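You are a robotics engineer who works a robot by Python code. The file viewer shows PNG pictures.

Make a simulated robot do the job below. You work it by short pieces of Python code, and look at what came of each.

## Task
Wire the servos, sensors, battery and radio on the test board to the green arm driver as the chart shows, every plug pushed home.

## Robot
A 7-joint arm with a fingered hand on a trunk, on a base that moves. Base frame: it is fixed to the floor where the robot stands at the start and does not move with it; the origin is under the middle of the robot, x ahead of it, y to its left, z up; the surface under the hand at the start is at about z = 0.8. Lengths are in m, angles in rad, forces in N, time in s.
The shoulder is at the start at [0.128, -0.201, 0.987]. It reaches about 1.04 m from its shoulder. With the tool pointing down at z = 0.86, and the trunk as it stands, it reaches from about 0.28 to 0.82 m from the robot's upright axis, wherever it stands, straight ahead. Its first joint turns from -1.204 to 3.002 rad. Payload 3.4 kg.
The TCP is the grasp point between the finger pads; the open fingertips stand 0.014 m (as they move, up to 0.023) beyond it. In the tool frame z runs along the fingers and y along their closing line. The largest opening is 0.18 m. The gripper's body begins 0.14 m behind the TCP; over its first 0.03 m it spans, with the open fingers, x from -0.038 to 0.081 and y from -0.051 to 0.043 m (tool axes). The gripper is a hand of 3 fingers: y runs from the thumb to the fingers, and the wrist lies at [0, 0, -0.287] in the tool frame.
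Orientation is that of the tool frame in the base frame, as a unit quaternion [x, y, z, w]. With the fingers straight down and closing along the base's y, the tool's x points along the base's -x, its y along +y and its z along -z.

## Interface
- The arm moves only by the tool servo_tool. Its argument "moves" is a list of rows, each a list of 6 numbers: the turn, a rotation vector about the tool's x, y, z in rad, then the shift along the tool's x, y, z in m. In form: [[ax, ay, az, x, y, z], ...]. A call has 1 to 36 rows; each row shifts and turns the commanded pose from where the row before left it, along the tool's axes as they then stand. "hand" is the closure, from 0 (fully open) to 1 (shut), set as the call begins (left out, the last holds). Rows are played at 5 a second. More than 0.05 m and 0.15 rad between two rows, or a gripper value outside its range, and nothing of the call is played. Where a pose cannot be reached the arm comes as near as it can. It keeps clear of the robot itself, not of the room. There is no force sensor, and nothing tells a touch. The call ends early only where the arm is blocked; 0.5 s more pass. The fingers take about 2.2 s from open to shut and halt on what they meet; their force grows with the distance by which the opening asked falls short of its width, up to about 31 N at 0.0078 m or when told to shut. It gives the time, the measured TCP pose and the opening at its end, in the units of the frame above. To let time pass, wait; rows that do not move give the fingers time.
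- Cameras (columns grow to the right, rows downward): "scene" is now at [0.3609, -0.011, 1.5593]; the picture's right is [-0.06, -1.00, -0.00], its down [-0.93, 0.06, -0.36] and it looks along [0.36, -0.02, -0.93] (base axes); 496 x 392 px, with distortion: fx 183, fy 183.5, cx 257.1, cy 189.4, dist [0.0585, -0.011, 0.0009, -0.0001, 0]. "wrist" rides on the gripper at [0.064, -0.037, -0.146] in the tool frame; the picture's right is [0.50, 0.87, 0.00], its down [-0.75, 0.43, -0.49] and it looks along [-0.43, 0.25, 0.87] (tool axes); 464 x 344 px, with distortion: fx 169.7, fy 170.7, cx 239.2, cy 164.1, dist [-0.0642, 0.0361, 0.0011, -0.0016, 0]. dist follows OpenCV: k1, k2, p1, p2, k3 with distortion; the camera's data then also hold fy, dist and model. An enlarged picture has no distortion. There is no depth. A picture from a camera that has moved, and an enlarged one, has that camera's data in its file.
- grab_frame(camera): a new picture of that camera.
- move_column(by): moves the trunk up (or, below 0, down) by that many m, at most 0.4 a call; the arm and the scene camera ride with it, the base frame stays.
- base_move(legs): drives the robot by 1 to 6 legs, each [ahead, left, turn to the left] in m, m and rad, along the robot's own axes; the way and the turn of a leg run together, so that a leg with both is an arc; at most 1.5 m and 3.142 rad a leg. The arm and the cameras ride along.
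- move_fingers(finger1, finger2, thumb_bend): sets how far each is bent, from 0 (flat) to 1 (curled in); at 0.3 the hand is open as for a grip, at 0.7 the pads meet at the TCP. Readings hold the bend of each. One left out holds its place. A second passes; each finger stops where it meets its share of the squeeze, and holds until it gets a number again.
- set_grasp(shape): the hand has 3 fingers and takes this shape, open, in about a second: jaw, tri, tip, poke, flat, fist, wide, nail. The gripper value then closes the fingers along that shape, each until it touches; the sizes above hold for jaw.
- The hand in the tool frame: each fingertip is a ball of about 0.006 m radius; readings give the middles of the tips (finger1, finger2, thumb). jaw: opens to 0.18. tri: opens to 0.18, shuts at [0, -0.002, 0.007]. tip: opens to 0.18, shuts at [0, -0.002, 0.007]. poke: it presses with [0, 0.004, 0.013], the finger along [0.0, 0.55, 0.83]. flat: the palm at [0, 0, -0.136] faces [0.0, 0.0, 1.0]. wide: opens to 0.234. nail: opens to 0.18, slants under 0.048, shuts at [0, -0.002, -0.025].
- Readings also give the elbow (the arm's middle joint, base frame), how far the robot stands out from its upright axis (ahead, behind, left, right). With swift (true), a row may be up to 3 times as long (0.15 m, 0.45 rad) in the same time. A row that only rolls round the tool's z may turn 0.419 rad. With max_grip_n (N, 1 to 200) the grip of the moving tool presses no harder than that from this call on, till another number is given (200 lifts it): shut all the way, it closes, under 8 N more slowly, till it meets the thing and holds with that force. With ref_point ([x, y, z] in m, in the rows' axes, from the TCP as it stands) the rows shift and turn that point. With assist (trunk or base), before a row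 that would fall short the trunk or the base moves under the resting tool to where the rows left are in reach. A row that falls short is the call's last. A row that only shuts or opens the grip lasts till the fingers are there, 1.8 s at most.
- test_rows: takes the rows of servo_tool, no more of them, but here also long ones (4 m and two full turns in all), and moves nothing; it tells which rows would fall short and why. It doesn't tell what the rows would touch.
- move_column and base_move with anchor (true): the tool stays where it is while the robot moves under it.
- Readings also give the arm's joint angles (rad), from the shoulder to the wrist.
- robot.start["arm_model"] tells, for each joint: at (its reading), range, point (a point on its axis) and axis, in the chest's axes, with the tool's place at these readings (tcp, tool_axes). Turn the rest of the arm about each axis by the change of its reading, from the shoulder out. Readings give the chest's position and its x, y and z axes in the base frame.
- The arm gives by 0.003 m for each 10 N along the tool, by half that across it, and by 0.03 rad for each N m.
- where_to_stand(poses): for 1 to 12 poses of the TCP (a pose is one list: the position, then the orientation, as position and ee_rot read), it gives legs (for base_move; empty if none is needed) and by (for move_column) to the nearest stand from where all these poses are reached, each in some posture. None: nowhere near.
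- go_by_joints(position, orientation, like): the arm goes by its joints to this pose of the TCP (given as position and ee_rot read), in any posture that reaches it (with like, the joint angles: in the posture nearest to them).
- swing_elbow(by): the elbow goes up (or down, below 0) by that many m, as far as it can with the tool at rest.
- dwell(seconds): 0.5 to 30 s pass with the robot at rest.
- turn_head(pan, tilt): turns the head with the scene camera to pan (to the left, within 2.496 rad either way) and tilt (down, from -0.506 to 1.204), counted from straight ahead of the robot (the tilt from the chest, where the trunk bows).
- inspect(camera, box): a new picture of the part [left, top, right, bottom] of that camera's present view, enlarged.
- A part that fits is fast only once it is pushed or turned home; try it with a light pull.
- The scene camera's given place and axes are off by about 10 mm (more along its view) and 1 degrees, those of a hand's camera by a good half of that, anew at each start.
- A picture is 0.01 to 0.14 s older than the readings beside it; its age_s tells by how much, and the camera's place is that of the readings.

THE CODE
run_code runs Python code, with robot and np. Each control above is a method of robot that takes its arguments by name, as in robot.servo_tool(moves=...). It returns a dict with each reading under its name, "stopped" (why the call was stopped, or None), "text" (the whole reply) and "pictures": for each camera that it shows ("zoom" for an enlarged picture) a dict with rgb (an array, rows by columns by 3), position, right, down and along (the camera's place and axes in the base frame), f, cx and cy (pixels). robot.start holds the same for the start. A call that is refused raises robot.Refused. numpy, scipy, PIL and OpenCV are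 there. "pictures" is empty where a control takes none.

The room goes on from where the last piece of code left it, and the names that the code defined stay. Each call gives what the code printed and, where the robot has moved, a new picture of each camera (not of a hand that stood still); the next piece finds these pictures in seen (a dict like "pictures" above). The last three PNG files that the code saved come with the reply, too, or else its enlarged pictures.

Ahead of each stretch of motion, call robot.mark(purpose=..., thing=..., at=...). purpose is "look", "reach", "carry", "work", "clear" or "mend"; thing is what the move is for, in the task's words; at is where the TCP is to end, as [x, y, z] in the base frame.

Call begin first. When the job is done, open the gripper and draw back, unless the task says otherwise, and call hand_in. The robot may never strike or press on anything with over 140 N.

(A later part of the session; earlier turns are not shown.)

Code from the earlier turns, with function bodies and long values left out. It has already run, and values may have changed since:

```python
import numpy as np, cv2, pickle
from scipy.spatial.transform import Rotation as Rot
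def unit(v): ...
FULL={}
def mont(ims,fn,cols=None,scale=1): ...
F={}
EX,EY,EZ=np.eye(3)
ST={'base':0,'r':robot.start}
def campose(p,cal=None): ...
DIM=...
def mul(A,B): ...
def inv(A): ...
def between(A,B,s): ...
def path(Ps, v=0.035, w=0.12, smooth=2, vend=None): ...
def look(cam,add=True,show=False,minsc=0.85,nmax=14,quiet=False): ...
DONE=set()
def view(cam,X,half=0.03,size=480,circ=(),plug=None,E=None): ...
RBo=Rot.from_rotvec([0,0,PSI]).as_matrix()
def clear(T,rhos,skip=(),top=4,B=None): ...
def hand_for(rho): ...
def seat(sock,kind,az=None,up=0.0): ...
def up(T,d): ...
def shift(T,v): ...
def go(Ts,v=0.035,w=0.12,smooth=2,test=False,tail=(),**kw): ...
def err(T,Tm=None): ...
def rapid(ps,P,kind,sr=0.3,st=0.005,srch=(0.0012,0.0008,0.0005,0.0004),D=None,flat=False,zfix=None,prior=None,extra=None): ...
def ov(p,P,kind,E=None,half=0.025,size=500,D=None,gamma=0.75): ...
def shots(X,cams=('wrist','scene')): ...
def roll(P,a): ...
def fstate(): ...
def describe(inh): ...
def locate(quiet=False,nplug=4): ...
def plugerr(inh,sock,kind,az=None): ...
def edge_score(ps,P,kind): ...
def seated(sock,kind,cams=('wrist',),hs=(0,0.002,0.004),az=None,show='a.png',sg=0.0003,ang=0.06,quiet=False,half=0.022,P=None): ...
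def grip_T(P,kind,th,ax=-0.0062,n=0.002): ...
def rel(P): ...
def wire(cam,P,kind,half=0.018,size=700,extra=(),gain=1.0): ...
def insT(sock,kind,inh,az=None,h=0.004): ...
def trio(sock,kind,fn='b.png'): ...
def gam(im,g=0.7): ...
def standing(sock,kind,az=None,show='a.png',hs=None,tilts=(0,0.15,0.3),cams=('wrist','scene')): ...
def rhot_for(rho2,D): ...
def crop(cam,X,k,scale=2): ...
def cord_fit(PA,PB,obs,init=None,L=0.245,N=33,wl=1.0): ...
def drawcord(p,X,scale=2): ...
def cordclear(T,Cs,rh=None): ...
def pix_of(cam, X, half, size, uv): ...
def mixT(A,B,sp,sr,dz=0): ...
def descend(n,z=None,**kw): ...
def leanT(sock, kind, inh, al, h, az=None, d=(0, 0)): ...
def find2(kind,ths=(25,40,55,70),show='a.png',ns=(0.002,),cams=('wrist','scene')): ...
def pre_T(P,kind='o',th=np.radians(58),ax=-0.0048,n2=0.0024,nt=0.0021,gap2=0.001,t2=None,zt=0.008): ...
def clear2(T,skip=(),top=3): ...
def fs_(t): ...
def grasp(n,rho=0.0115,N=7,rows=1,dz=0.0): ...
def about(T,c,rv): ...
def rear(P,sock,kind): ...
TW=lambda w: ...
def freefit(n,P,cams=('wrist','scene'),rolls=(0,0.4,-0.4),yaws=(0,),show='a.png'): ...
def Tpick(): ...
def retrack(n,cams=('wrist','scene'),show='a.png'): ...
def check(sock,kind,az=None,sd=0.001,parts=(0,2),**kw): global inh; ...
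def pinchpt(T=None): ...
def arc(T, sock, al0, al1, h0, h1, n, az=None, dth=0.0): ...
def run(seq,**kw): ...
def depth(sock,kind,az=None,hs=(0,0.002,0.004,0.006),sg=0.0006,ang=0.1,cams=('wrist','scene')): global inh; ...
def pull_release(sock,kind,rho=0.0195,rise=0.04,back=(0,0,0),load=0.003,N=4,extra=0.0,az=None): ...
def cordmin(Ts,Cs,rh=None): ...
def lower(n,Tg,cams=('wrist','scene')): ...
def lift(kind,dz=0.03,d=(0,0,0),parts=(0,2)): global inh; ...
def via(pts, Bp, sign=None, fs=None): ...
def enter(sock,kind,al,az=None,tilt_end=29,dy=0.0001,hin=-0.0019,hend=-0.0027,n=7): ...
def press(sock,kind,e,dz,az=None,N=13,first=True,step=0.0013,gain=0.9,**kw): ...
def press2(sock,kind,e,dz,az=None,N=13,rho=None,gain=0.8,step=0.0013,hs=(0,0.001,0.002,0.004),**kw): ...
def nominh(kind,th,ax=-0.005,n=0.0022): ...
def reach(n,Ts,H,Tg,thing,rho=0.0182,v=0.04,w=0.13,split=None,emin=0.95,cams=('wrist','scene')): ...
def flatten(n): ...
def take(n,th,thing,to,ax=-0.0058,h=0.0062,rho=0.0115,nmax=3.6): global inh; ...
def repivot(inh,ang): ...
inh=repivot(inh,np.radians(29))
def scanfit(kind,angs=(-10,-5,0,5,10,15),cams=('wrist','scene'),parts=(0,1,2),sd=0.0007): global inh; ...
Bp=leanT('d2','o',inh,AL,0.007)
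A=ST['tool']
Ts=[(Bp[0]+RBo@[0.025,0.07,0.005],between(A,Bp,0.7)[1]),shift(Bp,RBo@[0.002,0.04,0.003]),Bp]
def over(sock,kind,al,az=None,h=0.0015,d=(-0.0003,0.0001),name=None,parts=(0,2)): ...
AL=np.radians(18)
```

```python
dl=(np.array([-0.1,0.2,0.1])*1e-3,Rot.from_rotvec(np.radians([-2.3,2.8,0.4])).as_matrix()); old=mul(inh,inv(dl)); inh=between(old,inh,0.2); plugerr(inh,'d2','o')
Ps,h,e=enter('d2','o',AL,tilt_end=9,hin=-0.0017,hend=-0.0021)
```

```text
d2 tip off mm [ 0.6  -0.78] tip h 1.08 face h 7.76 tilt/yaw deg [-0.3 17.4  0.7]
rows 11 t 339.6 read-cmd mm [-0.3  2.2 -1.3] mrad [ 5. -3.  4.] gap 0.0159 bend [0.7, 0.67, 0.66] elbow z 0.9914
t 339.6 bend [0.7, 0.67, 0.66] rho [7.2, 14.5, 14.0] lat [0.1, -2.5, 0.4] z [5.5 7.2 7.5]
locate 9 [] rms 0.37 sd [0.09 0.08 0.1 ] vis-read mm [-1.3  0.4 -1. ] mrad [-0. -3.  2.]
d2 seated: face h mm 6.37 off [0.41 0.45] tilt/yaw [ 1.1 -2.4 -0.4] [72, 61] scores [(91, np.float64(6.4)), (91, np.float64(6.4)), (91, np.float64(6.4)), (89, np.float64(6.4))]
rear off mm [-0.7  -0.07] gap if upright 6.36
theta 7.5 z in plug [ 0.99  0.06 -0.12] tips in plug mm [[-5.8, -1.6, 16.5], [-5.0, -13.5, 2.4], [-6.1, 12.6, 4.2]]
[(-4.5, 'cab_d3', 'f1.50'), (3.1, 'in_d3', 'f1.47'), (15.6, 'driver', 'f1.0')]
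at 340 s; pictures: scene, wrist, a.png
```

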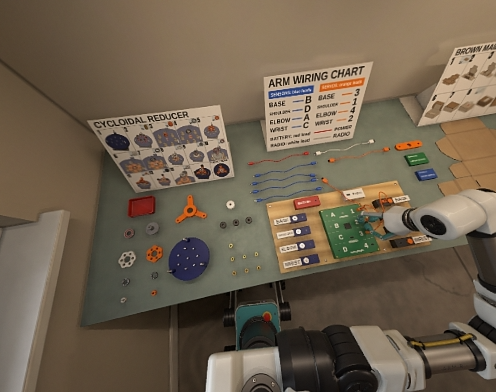

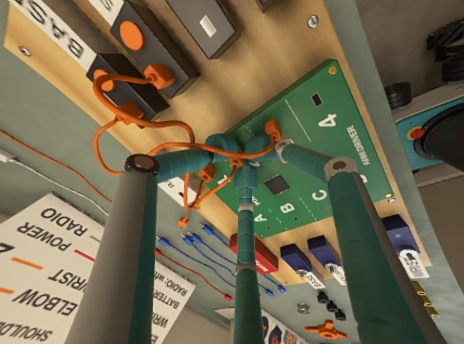

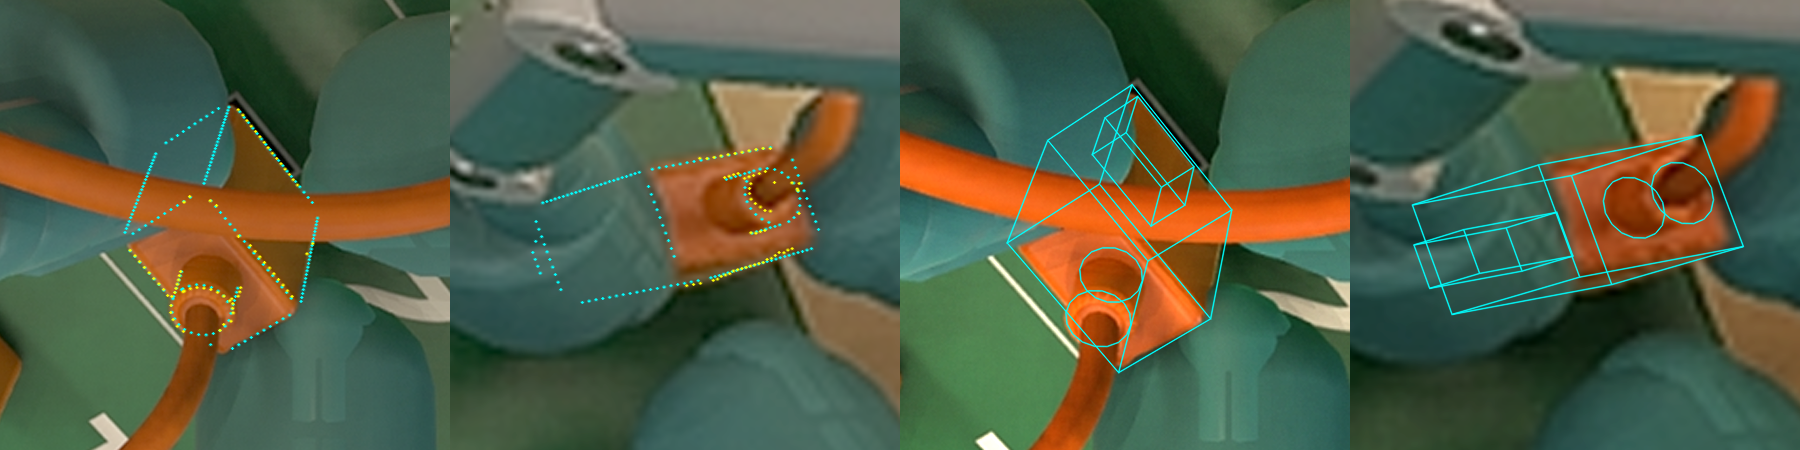

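```python
Z0=ST['err'][0][2]
Ps,h,e=press('d2','o',e,0.006,N=12)
```

```text
rows 7 t 341.8 read-cmd mm [-3.   2.3  1.2] mrad [ 3. -8.  6.] gap 0.0124 bend [0.71, 0.67, 0.67] elbow z 0.9907
t 341.8 bend [0.71, 0.67, 0.67] rho [5.1, 12.7, 12.8] lat [0.4, -4.6, 0.3] z [4.3 6.7 6.5]
arm gave 2.5
locate 7 [] rms 0.48 sd [0.09 0.09 0.11] vis-read mm [ 0.8  1.4 -0.9] mrad [ 0. -1. -0.]
d2 seated: face h mm 3.11 off [-0.16  0.  ] tilt/yaw [ 0.9 -0.7 -2.7] [32, 53] scores [(47, np.float64(3.1)), (47, np.float64(3.5)), (46, np.float64(5.0)), (39, np.float64(1.6)), (33, np.float64(5.3))]
rear off mm [-0.43 -0.34] gap if upright 3.12
theta 9.1 z in plug [ 0.99  0.05 -0.15] tips in plug mm [[-6.6, -2.7, 14.4], [-4.9, -14.7, 5.5], [-6.6, 9.9, 4.0]]
[(-2.8, 'cab_d3', 'f1.12'), (3.2, 'in_d3', 'f1.48'), (13.0, 'driver', 'f2.0')]
at 342 s; pictures: scene, wrist, a.png
```

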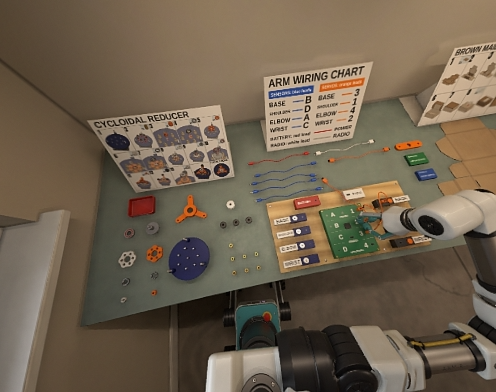

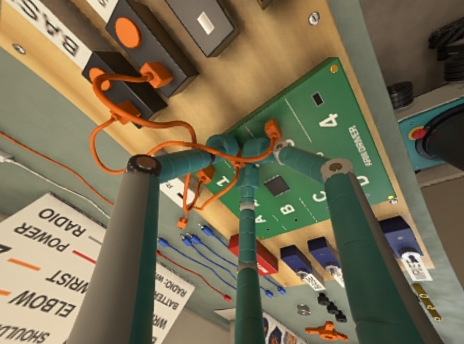

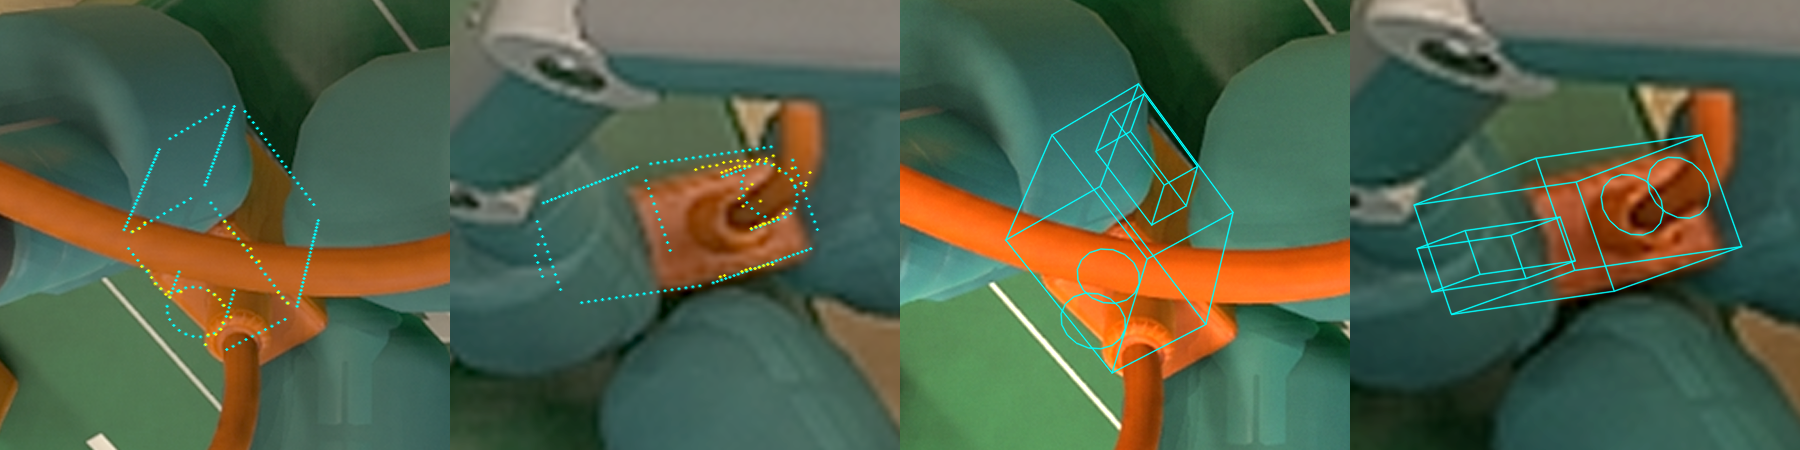

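```python
Ps,h=standing('d2','o',hs=(0.006,0.0045),tilts=(0.1,0.2)); e=rear(Ps,'d2','o'); describe(mul(inv(ST['tool']),Ps))
mont([gam(view('wrist',Ps[0],0.022,600)),wire('wrist',Ps,'o',0.022,600,gain=1.5),wire('scene',Ps,'o',0.022,600,gain=1.2)],'b.png')
```

```text
d2 face h mm 4.96 off [-0.19 -0.03] tilt/yaw [-6.  -4.4  0.2] [59, 53] [71, 71, 64, 62, 53]
rear off mm [-2.08  2.56] gap if upright 5.02
theta 5.9 z in plug [ 0.99 -0.06 -0.08] tips in plug mm [[-5.9, -1.0, 12.9], [-5.0, -12.8, 3.5], [-3.7, 12.0, 3.3]]
at 342 s; pictures: a.png, b.png
```

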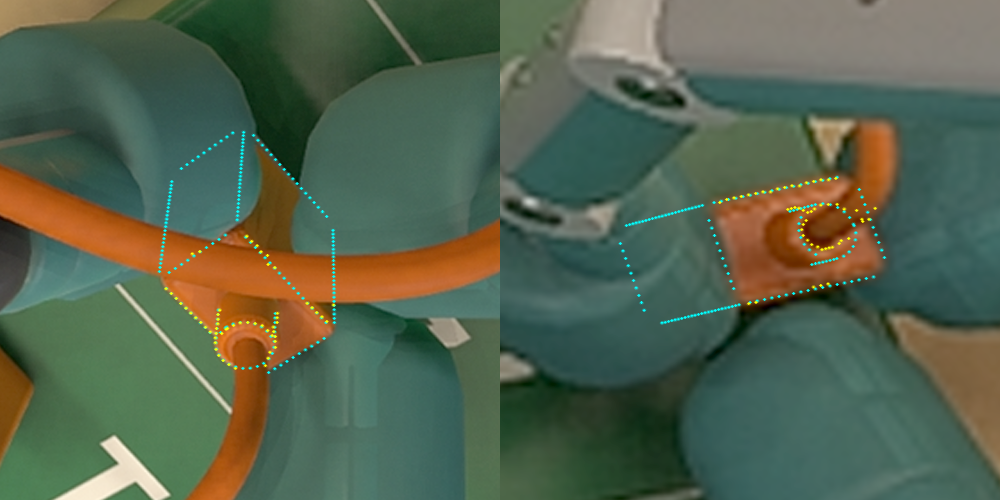

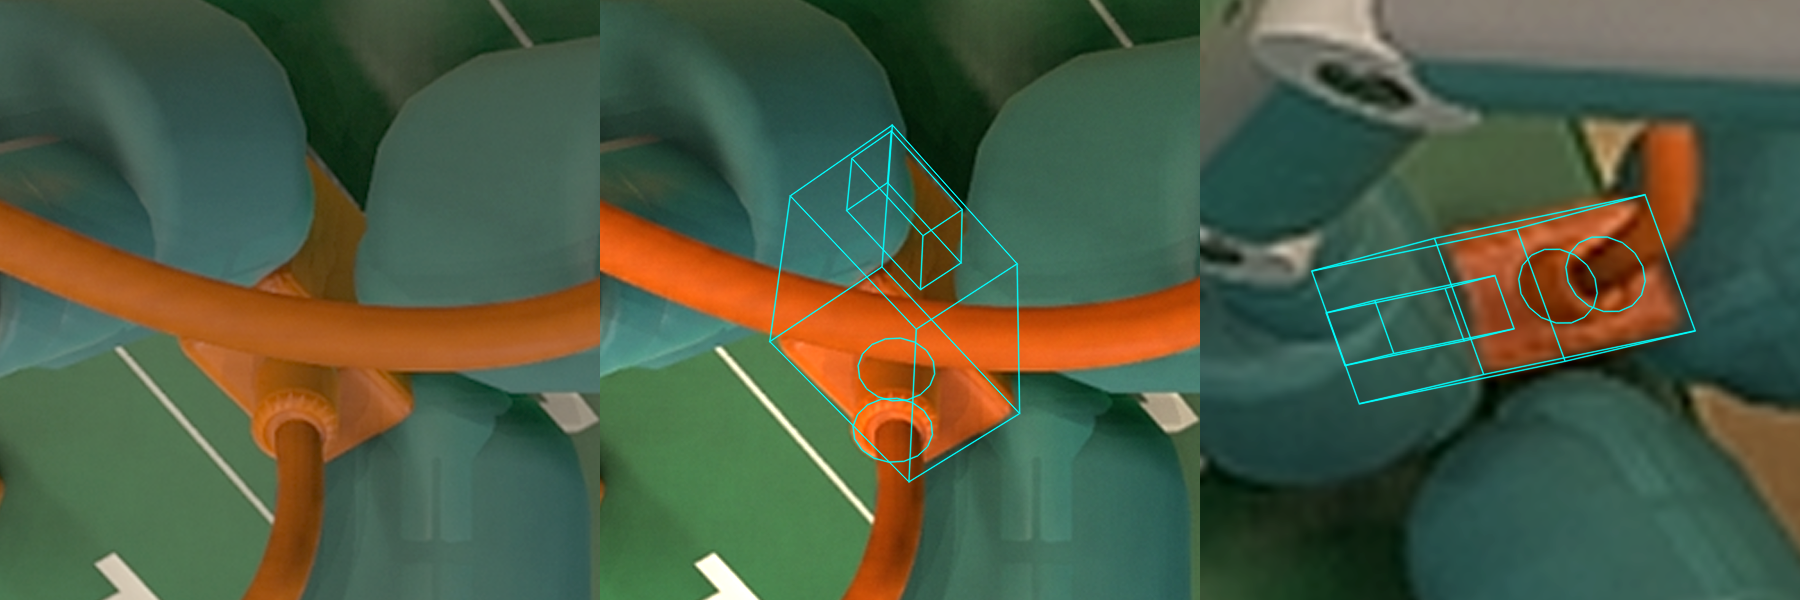

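```python
inh=mul(inv(ST['tool']),Ps); A=ST['tool']; d=RBo@np.array([0.0026,-0.0023,0])
run([shift(A,d*k+EZ*z) for k,z in ((0.4,0.0008),(0.8,0.0008),(1,0.0002),(1,-0.001),(1,-0.0022),(1,-0.0034))]); fstate(); print('arm gives',round((ST['err'][0][2]-Z0)*1e3,1))
def depth(sock,kind,az=None,hs=(0,0.002,0.004,0.006),sg=0.0006,ang=0.1,cams=('wrist','scene')):
    global inh
    locate(); look('scene',add=False,quiet=True); Ps,h=seated(sock,kind,cams=cams,hs=hs,az=az,sg=sg,ang=ang,show=None,P=mul(ST['tool'],inh)); e=rear(Ps,sock,kind); inh=mul(inv(ST['tool']),Ps); describe(inh); print(clear2(ST['tool']))
    mont(ST['ims']+[wire('wrist',Ps,kind,0.02,450,gain=1.6),wire('scene',Ps,kind,0.02,450,gain=1.2)],'a.png'); return Ps,h,e
Ps,h,e=depth('d2','o',hs=(0.001,0.0025,0.004,0.005))
```

```text
rows 6 t 343.4 read-cmd mm [-1.   2.3  0.1] mrad [ 1. -4.  4.] gap 0.012 bend [0.69, 0.67, 0.67] elbow z 0.9884
t 343.4 bend [0.69, 0.67, 0.67] rho [10.0, 12.8, 12.8] lat [0.2, -3.0, 0.3] z [6.7 7.2 6.5]
arm gives 1.4
locate 7 [] rms 0.52 sd [0.09 0.08 0.11] vis-read mm [ 0.1  1.1 -0.2] mrad [ 4. -3.  2.]
d2 seated: face h mm 5.2 off [1.62 0.42] tilt/yaw [ 2.  -3.8 -1.6] [59, 41] scores [(56, np.float64(5.2)), (54, np.float64(5.2)), (52, np.float64(5.4)), (48, np.float64(-1.2)), (44, np.float64(0.7))]
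rear off mm [-0.03 -0.44] gap if upright 5.14
theta 6.9 z in plug [ 0.99  0.07 -0.09] tips in plug mm [[1.5, -0.2, 16.0], [1.3, -11.1, 0.9], [-1.1, 12.8, 1.2]]
[(-5.5, 'cab_d3', 'f1.13'), (-0.9, 'in_d3', 'f1.49'), (6.8, 'driver', 'f1.0')]
at 343 s; pictures: scene, wrist, a.png
```

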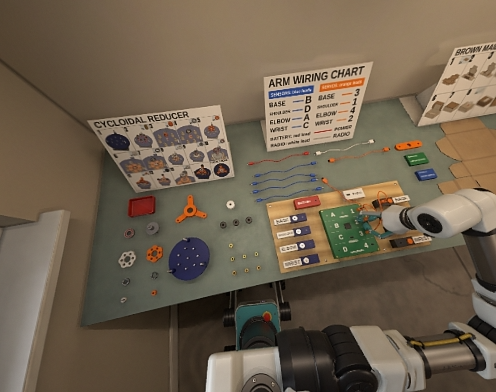

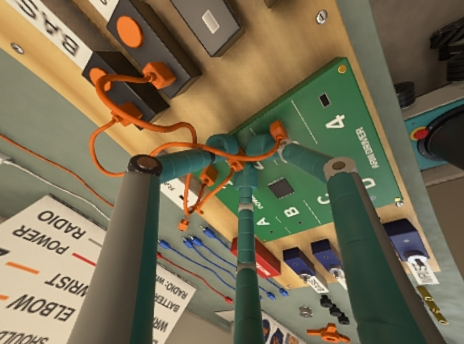

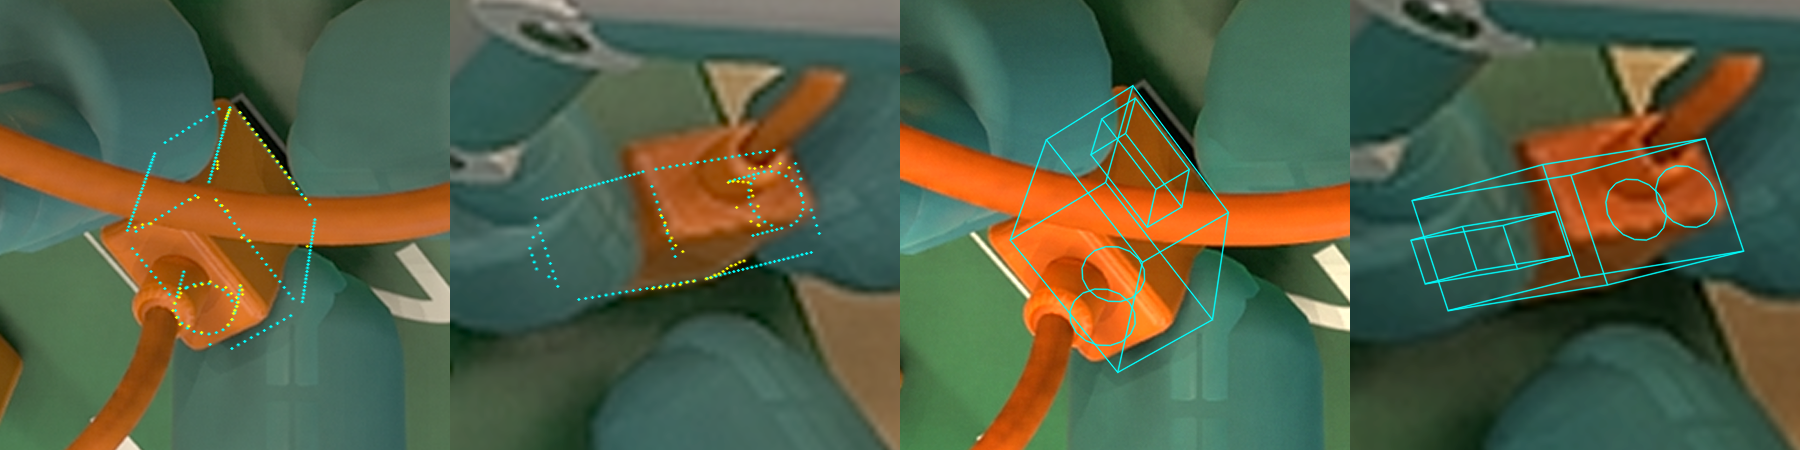

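```python
Ps,h=standing('d2','o',hs=(0.006,0.0045),tilts=(0.12,0.25)); e=rear(Ps,'d2','o'); describe(mul(inv(ST['tool']),Ps))
mont([gam(view('wrist',Ps[0],0.022,600)),wire('wrist',Ps,'o',0.022,600,gain=1.5),wire('scene',Ps,'o',0.022,600,gain=1.2)],'b.png')
mont([gam(view('wrist',F['d3']+[0.01,0,0.02],0.04,700,plug=[(seat('d3','o'),'o')])),gam(view('scene',F['d3']+[0.02,0,0.02],0.05,700,plug=[(seat('d3','o'),'o')]))],'c.png')
```

```text
d2 face h mm 4.56 off [ 0.43 -0.08] tilt/yaw [3.5 6.6 0.2] [82, 71] [104, 102, 101, 99, 77]
rear off mm [ 3.23 -1.56] gap if upright 4.66
theta 16.8 z in plug [ 0.96  0.1  -0.27] tips in plug mm [[3.9, -1.5, 17.0], [1.3, -12.0, 1.9], [-1.6, 11.8, 3.3]]
at 343 s; pictures: a.png, b.png, c.png
```

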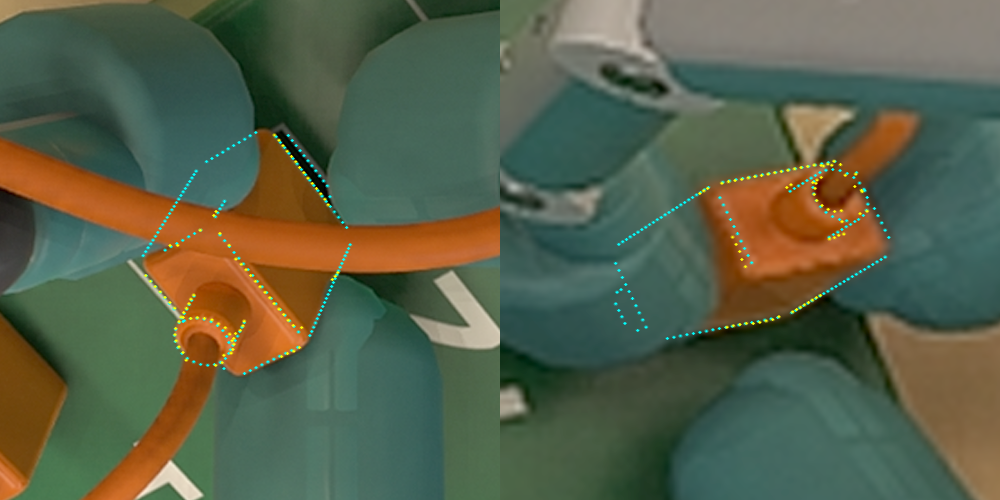

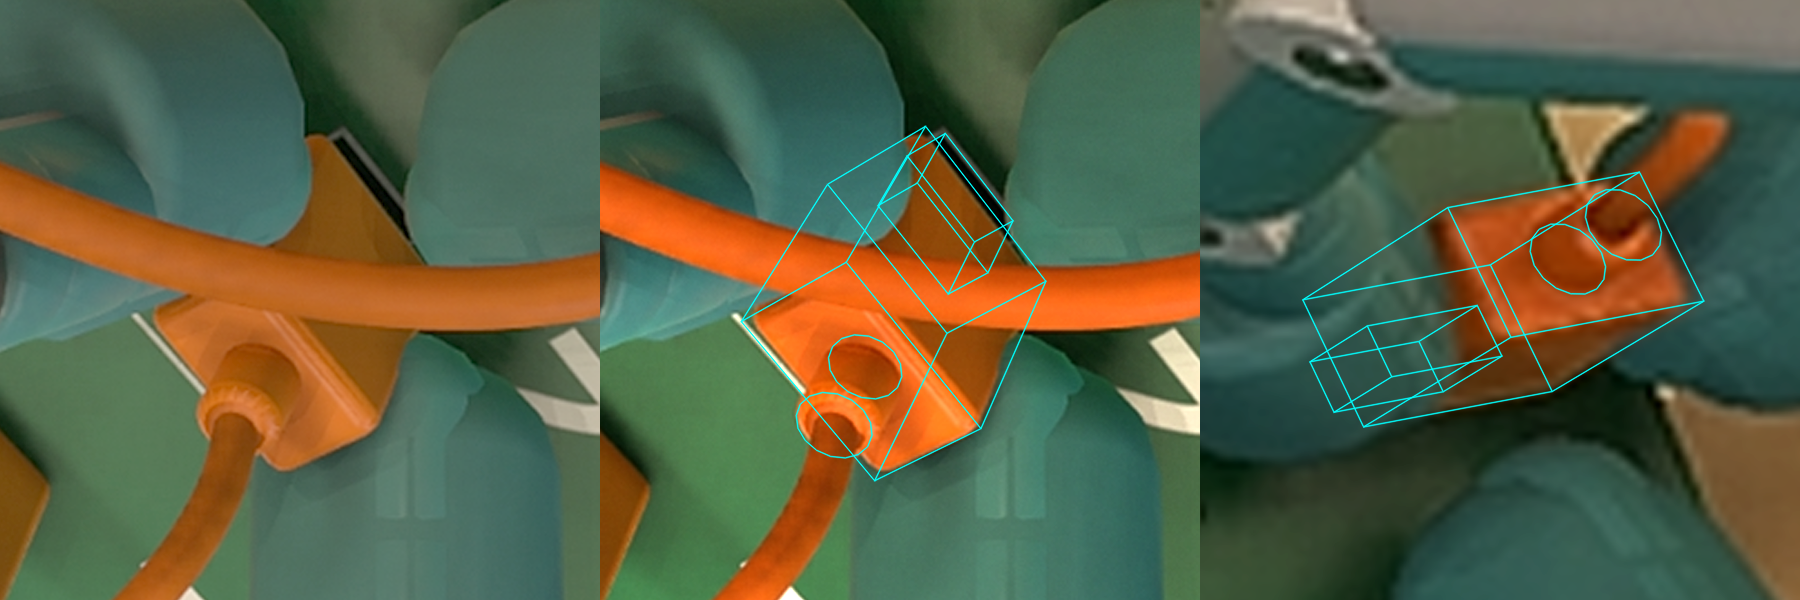

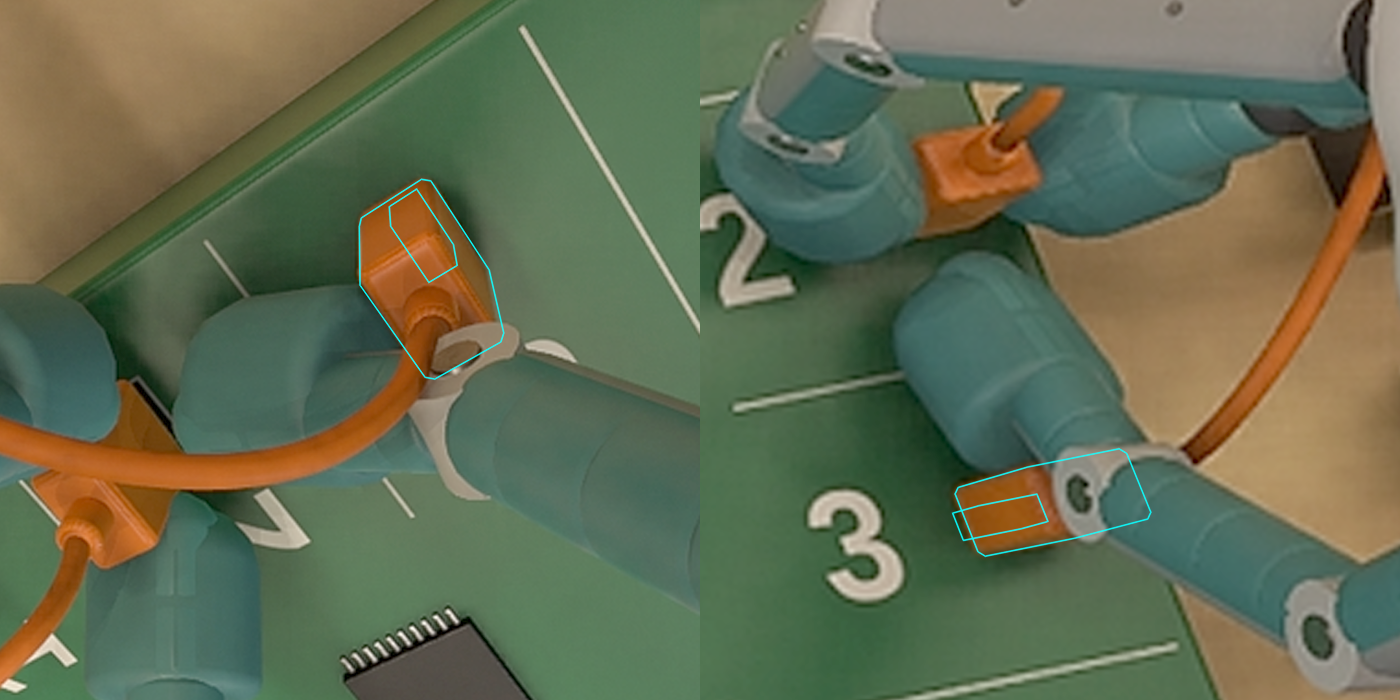

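```python
inh=mul(inv(ST['tool']),Ps); A=ST['tool']; d=RBo@np.array([-0.0022,0.0012,0])
run([shift(A,d*k+EZ*z) for k,z in ((0,0),(0.3,0),(0.7,0),(1,-0.0004),(1,-0.0014),(1,-0.0024))],hand=hand_for(0.009),max_grip_n=18); fstate(); print('arm gives',round((ST['err'][0][2]-Z0)*1e3,1))
def depth(sock,kind,az=None,hs=None,tilts=(0,0.1),cams=('wrist','scene'),**kw):
    global inh
    locate(); look('scene',add=False,quiet=True); P=mul(ST['tool'],inh); h0=(P[0]+P[1][:,0]*DIM[kind]['L']/2-F[sock])[2]
    if kind in'br': az=np.arctan2(-P[1][1,2],-P[1][0,2])
    Ps,h=standing(sock,kind,az,show=None,hs=(max(h0,0)+1e-6,max(h0,0)+0.002),tilts=tilts,cams=cams)
    if kind in'br': l=unit(P[1][:,1]-Ps[1][:,0]*(P[1][:,1]@Ps[1][:,0])); Ps=(Ps[0],np.stack([Ps[1][:,0],l,np.cross(Ps[1][:,0],l)],1))
    e=rear(Ps,sock,kind); inh=mul(inv(ST['tool']),Ps); describe(inh); print(clear2(ST['tool']))
    mont([cv2.resize(i,(450,450)) for i in ST['ims']]+[wire('wrist',Ps,kind,0.02,450,gain=1.6),wire('scene',Ps,kind,0.02,450,gain=1.2)],'a.png'); return Ps,h,e
Ps,h,e=depth('d2','o')
```

```text
rows 6 t 345.5 read-cmd mm [0.3 2.7 0.7] mrad [-1. -7.  6.] gap 0.0103 bend [0.72, 0.68, 0.67] elbow z 0.9874
t 345.5 bend [0.72, 0.68, 0.67] rho [2.3, 11.6, 10.6] lat [0.3, -5.2, 0.1] z [3.8 6.4 6.7]
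arm gives 2.0
locate 8 [] rms 0.45 sd [0.09 0.08 0.09] vis-read mm [-1.3  0.7 -0.3] mrad [ 4. -3. -1.]
d2 face h mm 4.32 off [-0.22  1.37] tilt/yaw [-1.4 -0.9  3.5] [66, 49] [80, 79, 68, 68, 59]
rear off mm [-0.61  1.96] gap if upright 4.4
theta 8.4 z in plug [ 0.99  0.03 -0.14] tips in plug mm [[-0.7, 0.0, 9.9], [1.4, -11.3, 3.6], [1.1, 10.9, 4.1]]
[(-4.3, 'cab_d3', 'f1.14'), (2.6, 'in_d3', 'f1.50'), (7.5, 'driver', 'f2.0')]
at 346 s; pictures: scene, wrist, a.png
```

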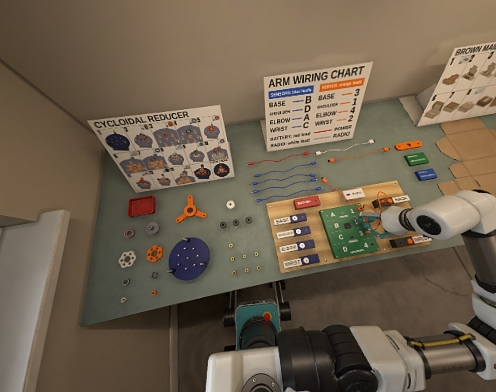

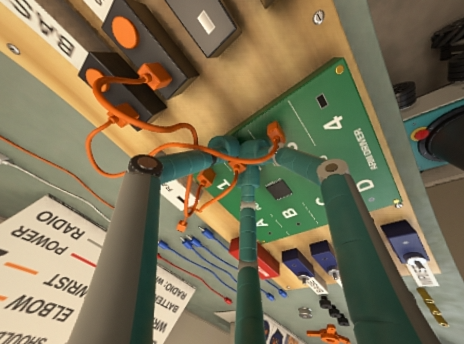

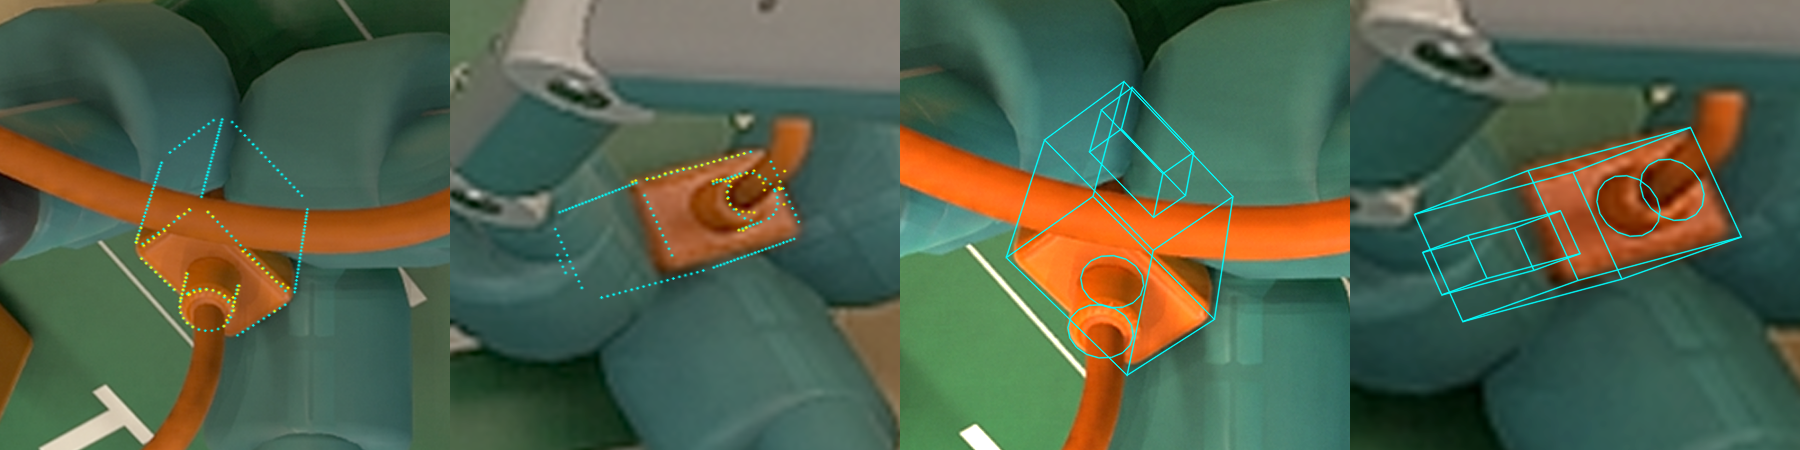

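```python
Ps,h,e=press2('d2','o',e,0.0062,N=18,gain=0.75)
```

```text
rows 5 t 346.8 read-cmd mm [-2.3  3.6  5. ] mrad [ 2. -8.  6.] gap 0.0104 bend [0.72, 0.68, 0.67] elbow z 0.9864
t 346.8 bend [0.72, 0.68, 0.67] rho [2.3, 11.6, 10.6] lat [0.3, -5.2, 0.1] z [3.8 6.4 6.7]
arm gives 6.3
locate 8 [] rms 0.27 sd [0.08 0.07 0.09] vis-read mm [ 0.8  0.3 -2.2] mrad [ 2. -2. -1.]
d2 face h mm 0.9 off [0.3  1.32] tilt/yaw [ 0.6 -1.8  2.3] [61, 50] [76, 75, 74, 72, 71]
rear off mm [-0.34  1.08] gap if upright 0.92
theta 8.1 z in plug [ 0.99  0.06 -0.13] tips in plug mm [[-0.5, 0.4, 10.1], [2.0, -11.0, 4.1], [1.0, 11.2, 4.2]]
[(-5.1, 'cab_d3', 'f1.15'), (0.1, 'in_d3', 'f1.50'), (3.8, 'driver', 'f2.0')]
at 347 s; pictures: scene, wrist, a.png
```

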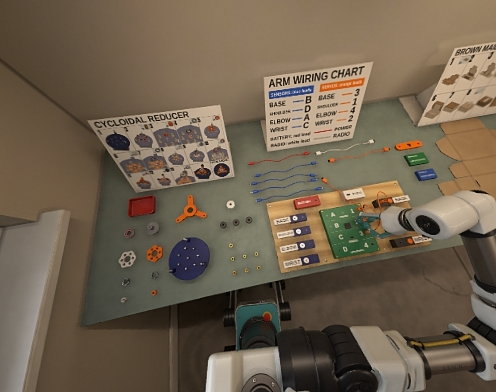

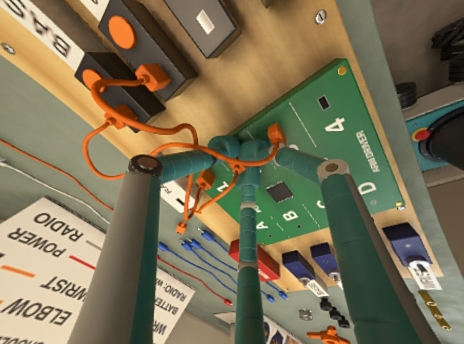

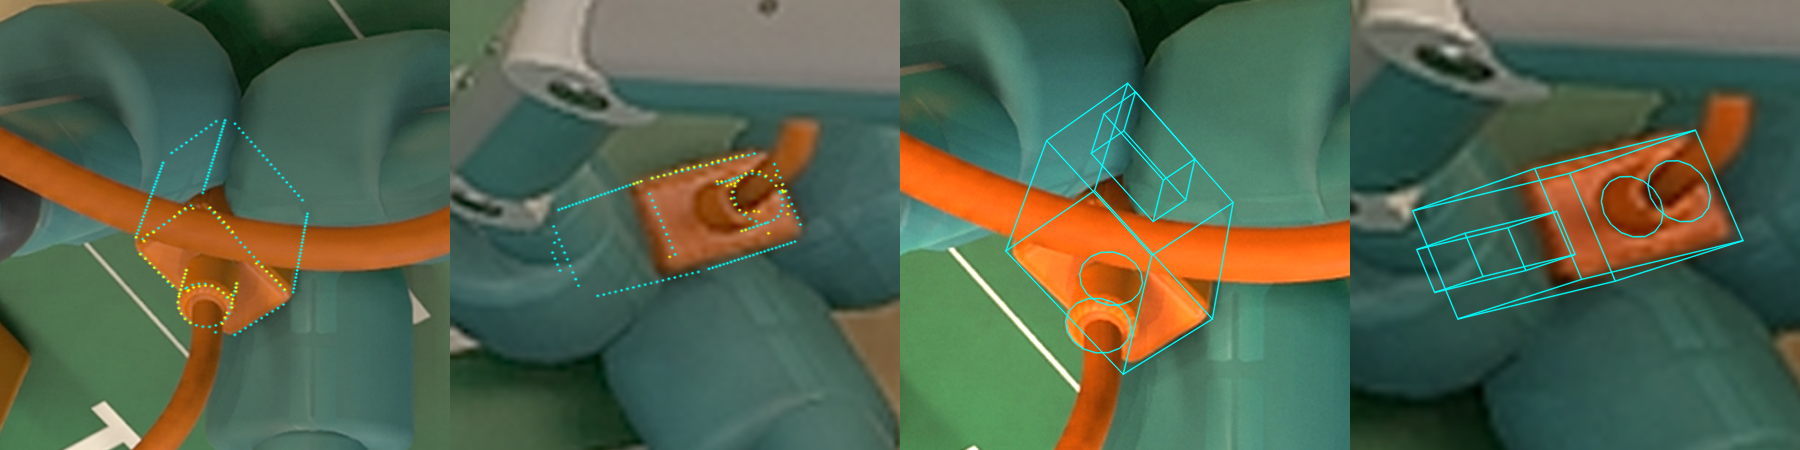

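```python
Ps,h,e=press2('d2','o',e,0.0022,N=18,gain=0.7)
```

```text
rows 2 t 347.5 read-cmd mm [-2.8  4.1  6.7] mrad [ 2. -8.  6.] gap 0.0104 bend [0.72, 0.68, 0.67] elbow z 0.9864
t 347.5 bend [0.72, 0.68, 0.67] rho [0.4, 11.6, 10.6] lat [0.0, -5.2, 0.1] z [4.1 6.4 6.7]
arm gives 8.0
locate 8 [] rms 0.45 sd [0.08 0.07 0.09] vis-read mm [ 0.9  0.3 -2.1] mrad [ 2. -1. -1.]
d2 face h mm 0.61 off [0.37 1.3 ] tilt/yaw [ 0.8 -1.8  1.9] [59, 49] [75, 74, 74, 73, 70]
rear off mm [-0.26  1.01] gap if upright 0.62
theta 8.1 z in plug [ 0.99  0.06 -0.13] tips in plug mm [[-0.4, 1.1, 8.3], [2.2, -10.9, 4.2], [1.1, 11.3, 4.1]]
[(-5.1, 'cab_d3', 'f1.15'), (1.5, 'in_d3', 'f1.50'), (3.3, 'driver', 'f2.0')]
at 347 s; pictures: scene, wrist, a.png
```

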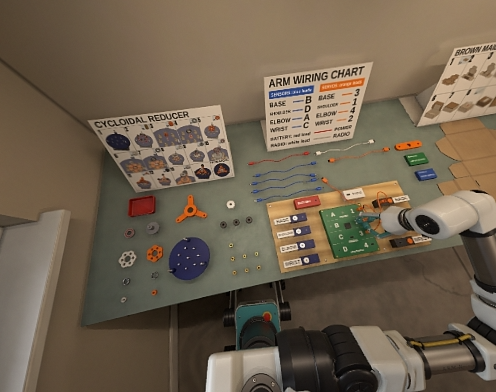

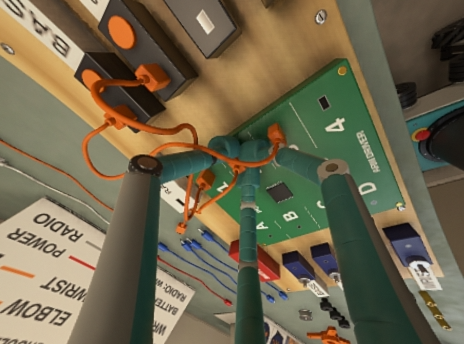

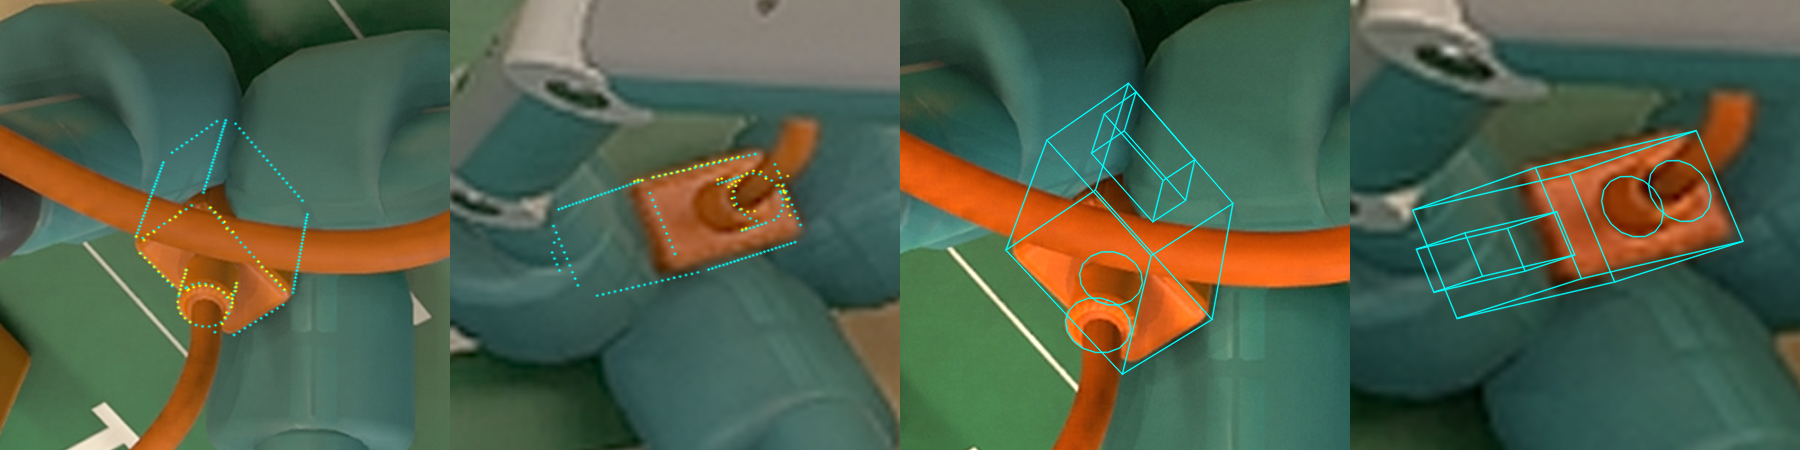

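```python
Ps,h=pull_release('d2','o',rho=0.019,rise=0.018,load=0.0065)
mont([gam(view('wrist',F['d2']+[0,0,0.01],0.025,600)),gam(view('scene',F['d2']+[0,0,0.01],0.03,600))],'b.png')
```

```text
rows 4 t 348.7 read-cmd mm [-2.4  1.4 -0.9] mrad [ 6. -3.  6.] gap 0.0089 bend [0.71, 0.67, 0.67] elbow z 0.987
t 348.7 bend [0.71, 0.67, 0.67] rho [2.1, 12.2, 10.7] lat [0.6, -5.5, 0.2] z [4.9 8.1 7.4]
rows 3 t 350.6 read-cmd mm [-2.   2.3 -0.8] mrad [ 4. -8.  4.] gap 0.026 bend [0.63, 0.66, 0.64] elbow z 0.9926
locate 8 [] rms 0.31 sd [0.19 0.11 0.1 ] vis-read mm [-0.8  0.4 -1. ] mrad [1. 1. 0.]
d2 seated: face h mm 1.11 off [ 0.09 -0.56] tilt/yaw [ 2.3 -0.6  2.2] [99] scores [(75, np.float64(1.1)), (74, np.float64(1.1)), (74, np.float64(1.0))]
d2 seated: face h mm 0.28 off [ 0.41 -0.35] tilt/yaw [ 2.  -0.3  2.5] [98, 14] scores [(85, np.float64(0.3)), (83, np.float64(0.3)), (83, np.float64(0.3))]
at 351 s; pictures: scene, wrist, a.png, b.png
```

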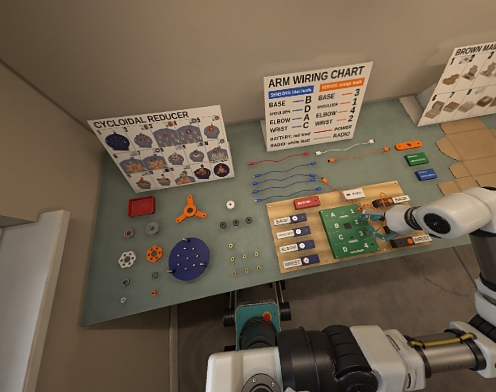

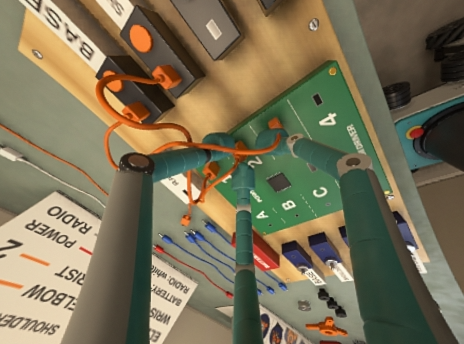

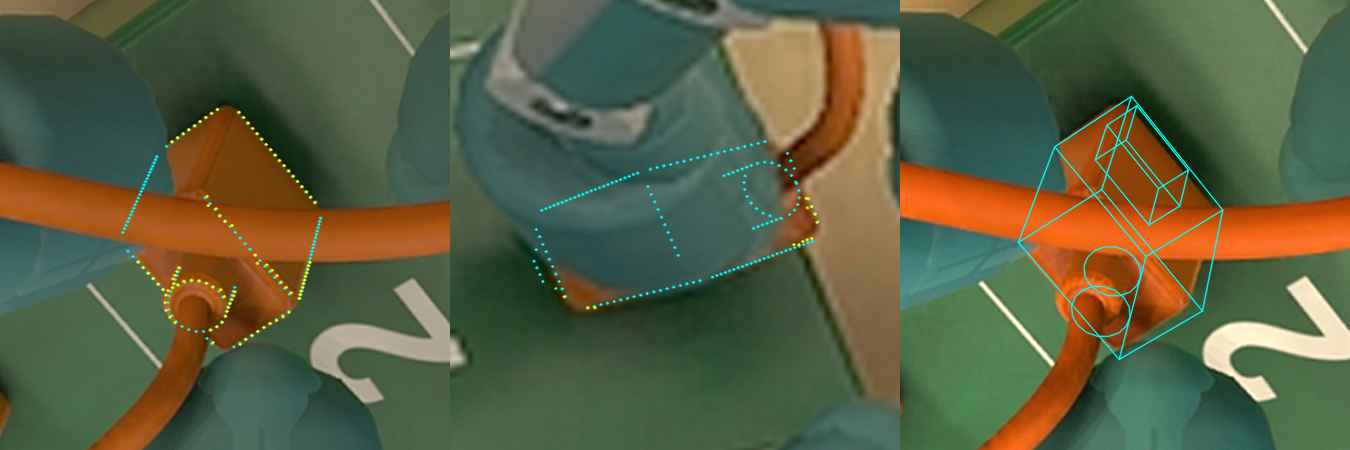

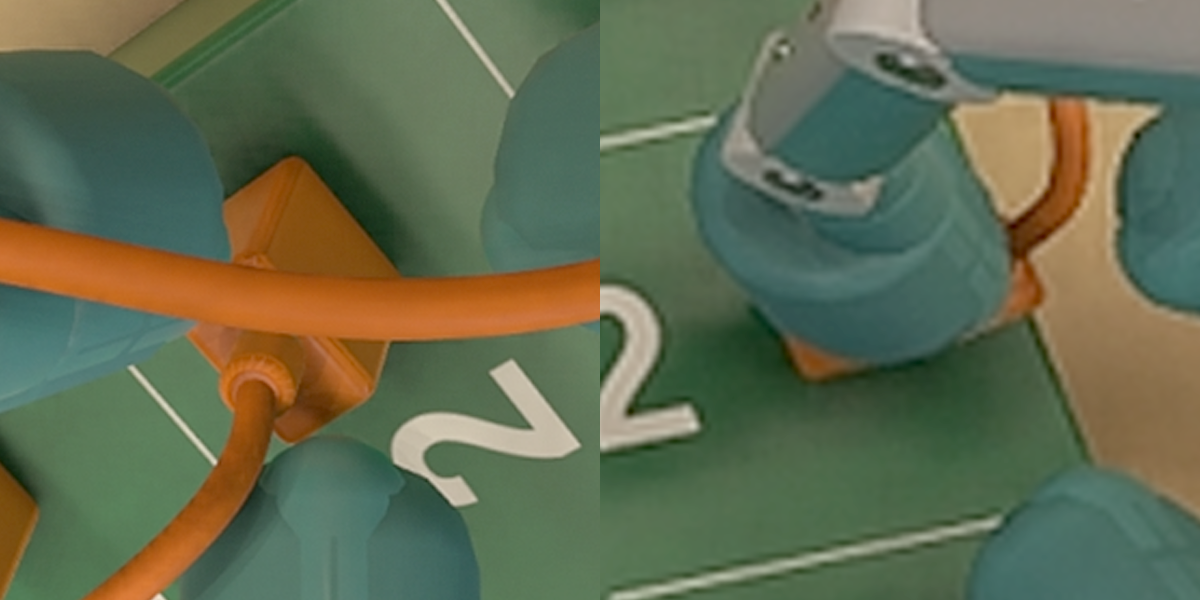

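```python
S=seat('d2','o',up=0.0003); Tg=grip_T(S,'o',np.radians(12),ax=-0.006,n=0.0012); DONE.discard('d2'); print(clear(Tg,[0.018]*3),clear(up(Tg,-0.002),[0.003,0.013,0.013]))
robot.mark(purpose='work',thing='press the plug in driver socket 2 home',at=[float(x) for x in Tg[0]])
go([up(Tg,0.005),Tg],v=0.005,w=0.05,smooth=1); locate(); err(Tg); rel(S); fstate()
```

```text
[(-11.3, 'cab_d3', 'f1.49'), (-9.1, 'in_d3', 'f1.47'), (5.1, 'driver', 'f1.0'), (29.4, 'board', 'f1.0')] [(-7.6, 'cab_d3', 'f1.14'), (-0.3, 'in_d3', 'f1.50'), (6.2, 'driver', 'f1.0'), (30.3, 'in_d1', 'th.47')]
rows 6 t 352.5 read-cmd mm [-1.   3.3  2. ] mrad [-2.  5.  5.] gap 0.0272 bend [0.66, 0.64, 0.64] elbow z 0.9839
locate 10 [] rms 0.5 sd [0.1  0.07 0.1 ] vis-read mm [-0.4  0.8 -0.8] mrad [ 1. -2.  1.]
tool-aim mm [1.39 1.36 2.9 ] mrad [-6. 10.  2.]
tips in plug mm [[-4.7, -2.7, 22.2], [-9.0, -18.0, -2.2], [-9.1, 16.0, -2.4]]
t 352.5 bend [0.66, 0.64, 0.64] rho [15.2, 19.4, 19.7] lat [1.6, -0.1, 0.2] z [6.6 7.1 7.2]
at 353 s; pictures: scene, wrist, 5570_zoom.png, 5571_zoom.png, 5572_zoom.png
```

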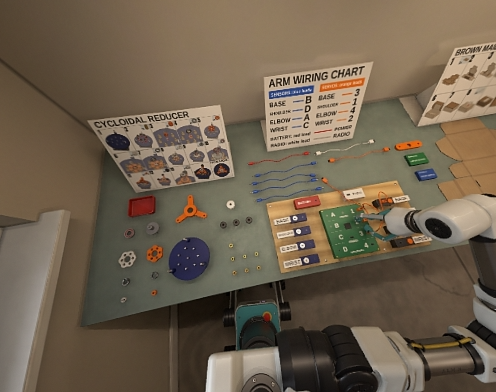

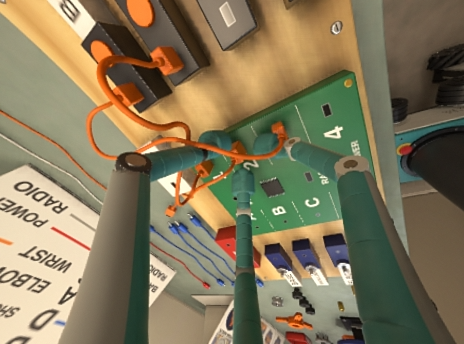

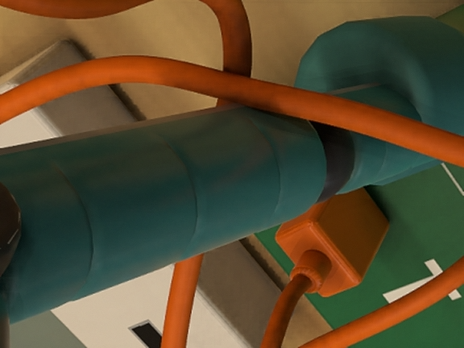

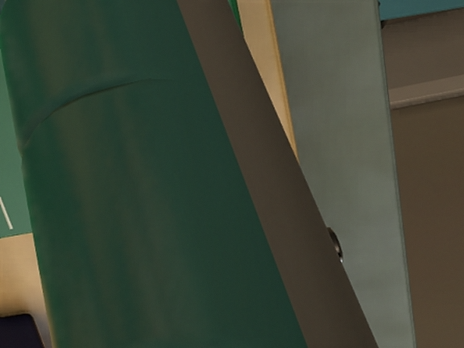

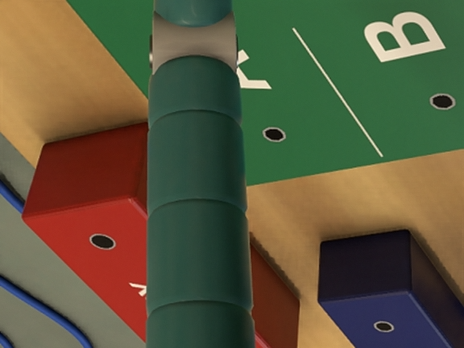

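```python
run([shift(ST['tool'],(-0.0007,-0.0012,-0.0005))]*2,hand=hand_for(0.0105),max_grip_n=13); fstate(); Z0=ST['err'][0][2]
inh=mul(inv(Tg),S); locate(); inh=mul(inv(ST['tool']),S); Ps,h,e=depth('d2','o',tilts=(0,))
```

```text
rows 2 t 353.6 read-cmd mm [-1.5  3.   0.1] mrad [-1.  1.  5.] gap 0.0131 bend [0.72, 0.67, 0.67] elbow z 0.9813
t 353.6 bend [0.72, 0.67, 0.67] rho [1.1, 14.5, 12.1] lat [0.3, -2.4, -0.9] z [3.8 6.5 6. ]
locate 10 [] rms 0.49 sd [0.09 0.07 0.09] vis-read mm [ 0.   0.2 -1.4] mrad [ 1. -1.  0.]
locate 10 [] rms 0.49 sd [0.09 0.07 0.09] vis-read mm [ 0.   0.2 -1.4] mrad [ 1. -1.  0.]
d2 face h mm 0.14 off [-2.75 -0.02] tilt/yaw [-2.6  6.3  6.8] [53, 26] [41, 37]
rear off mm [-0.63  1.  ] gap if upright 0.04
theta 17.9 z in plug [ 0.95 -0.01 -0.31] tips in plug mm [[-6.5, 0.4, 9.0], [-6.5, -12.2, 0.7], [-6.4, 11.6, 2.1]]
[(-5.1, 'cab_d3', 'f1.14'), (3.8, 'in_d3', 'f1.49'), (10.7, 'driver', 'f2.0')]
at 354 s; pictures: scene, wrist, a.png
```

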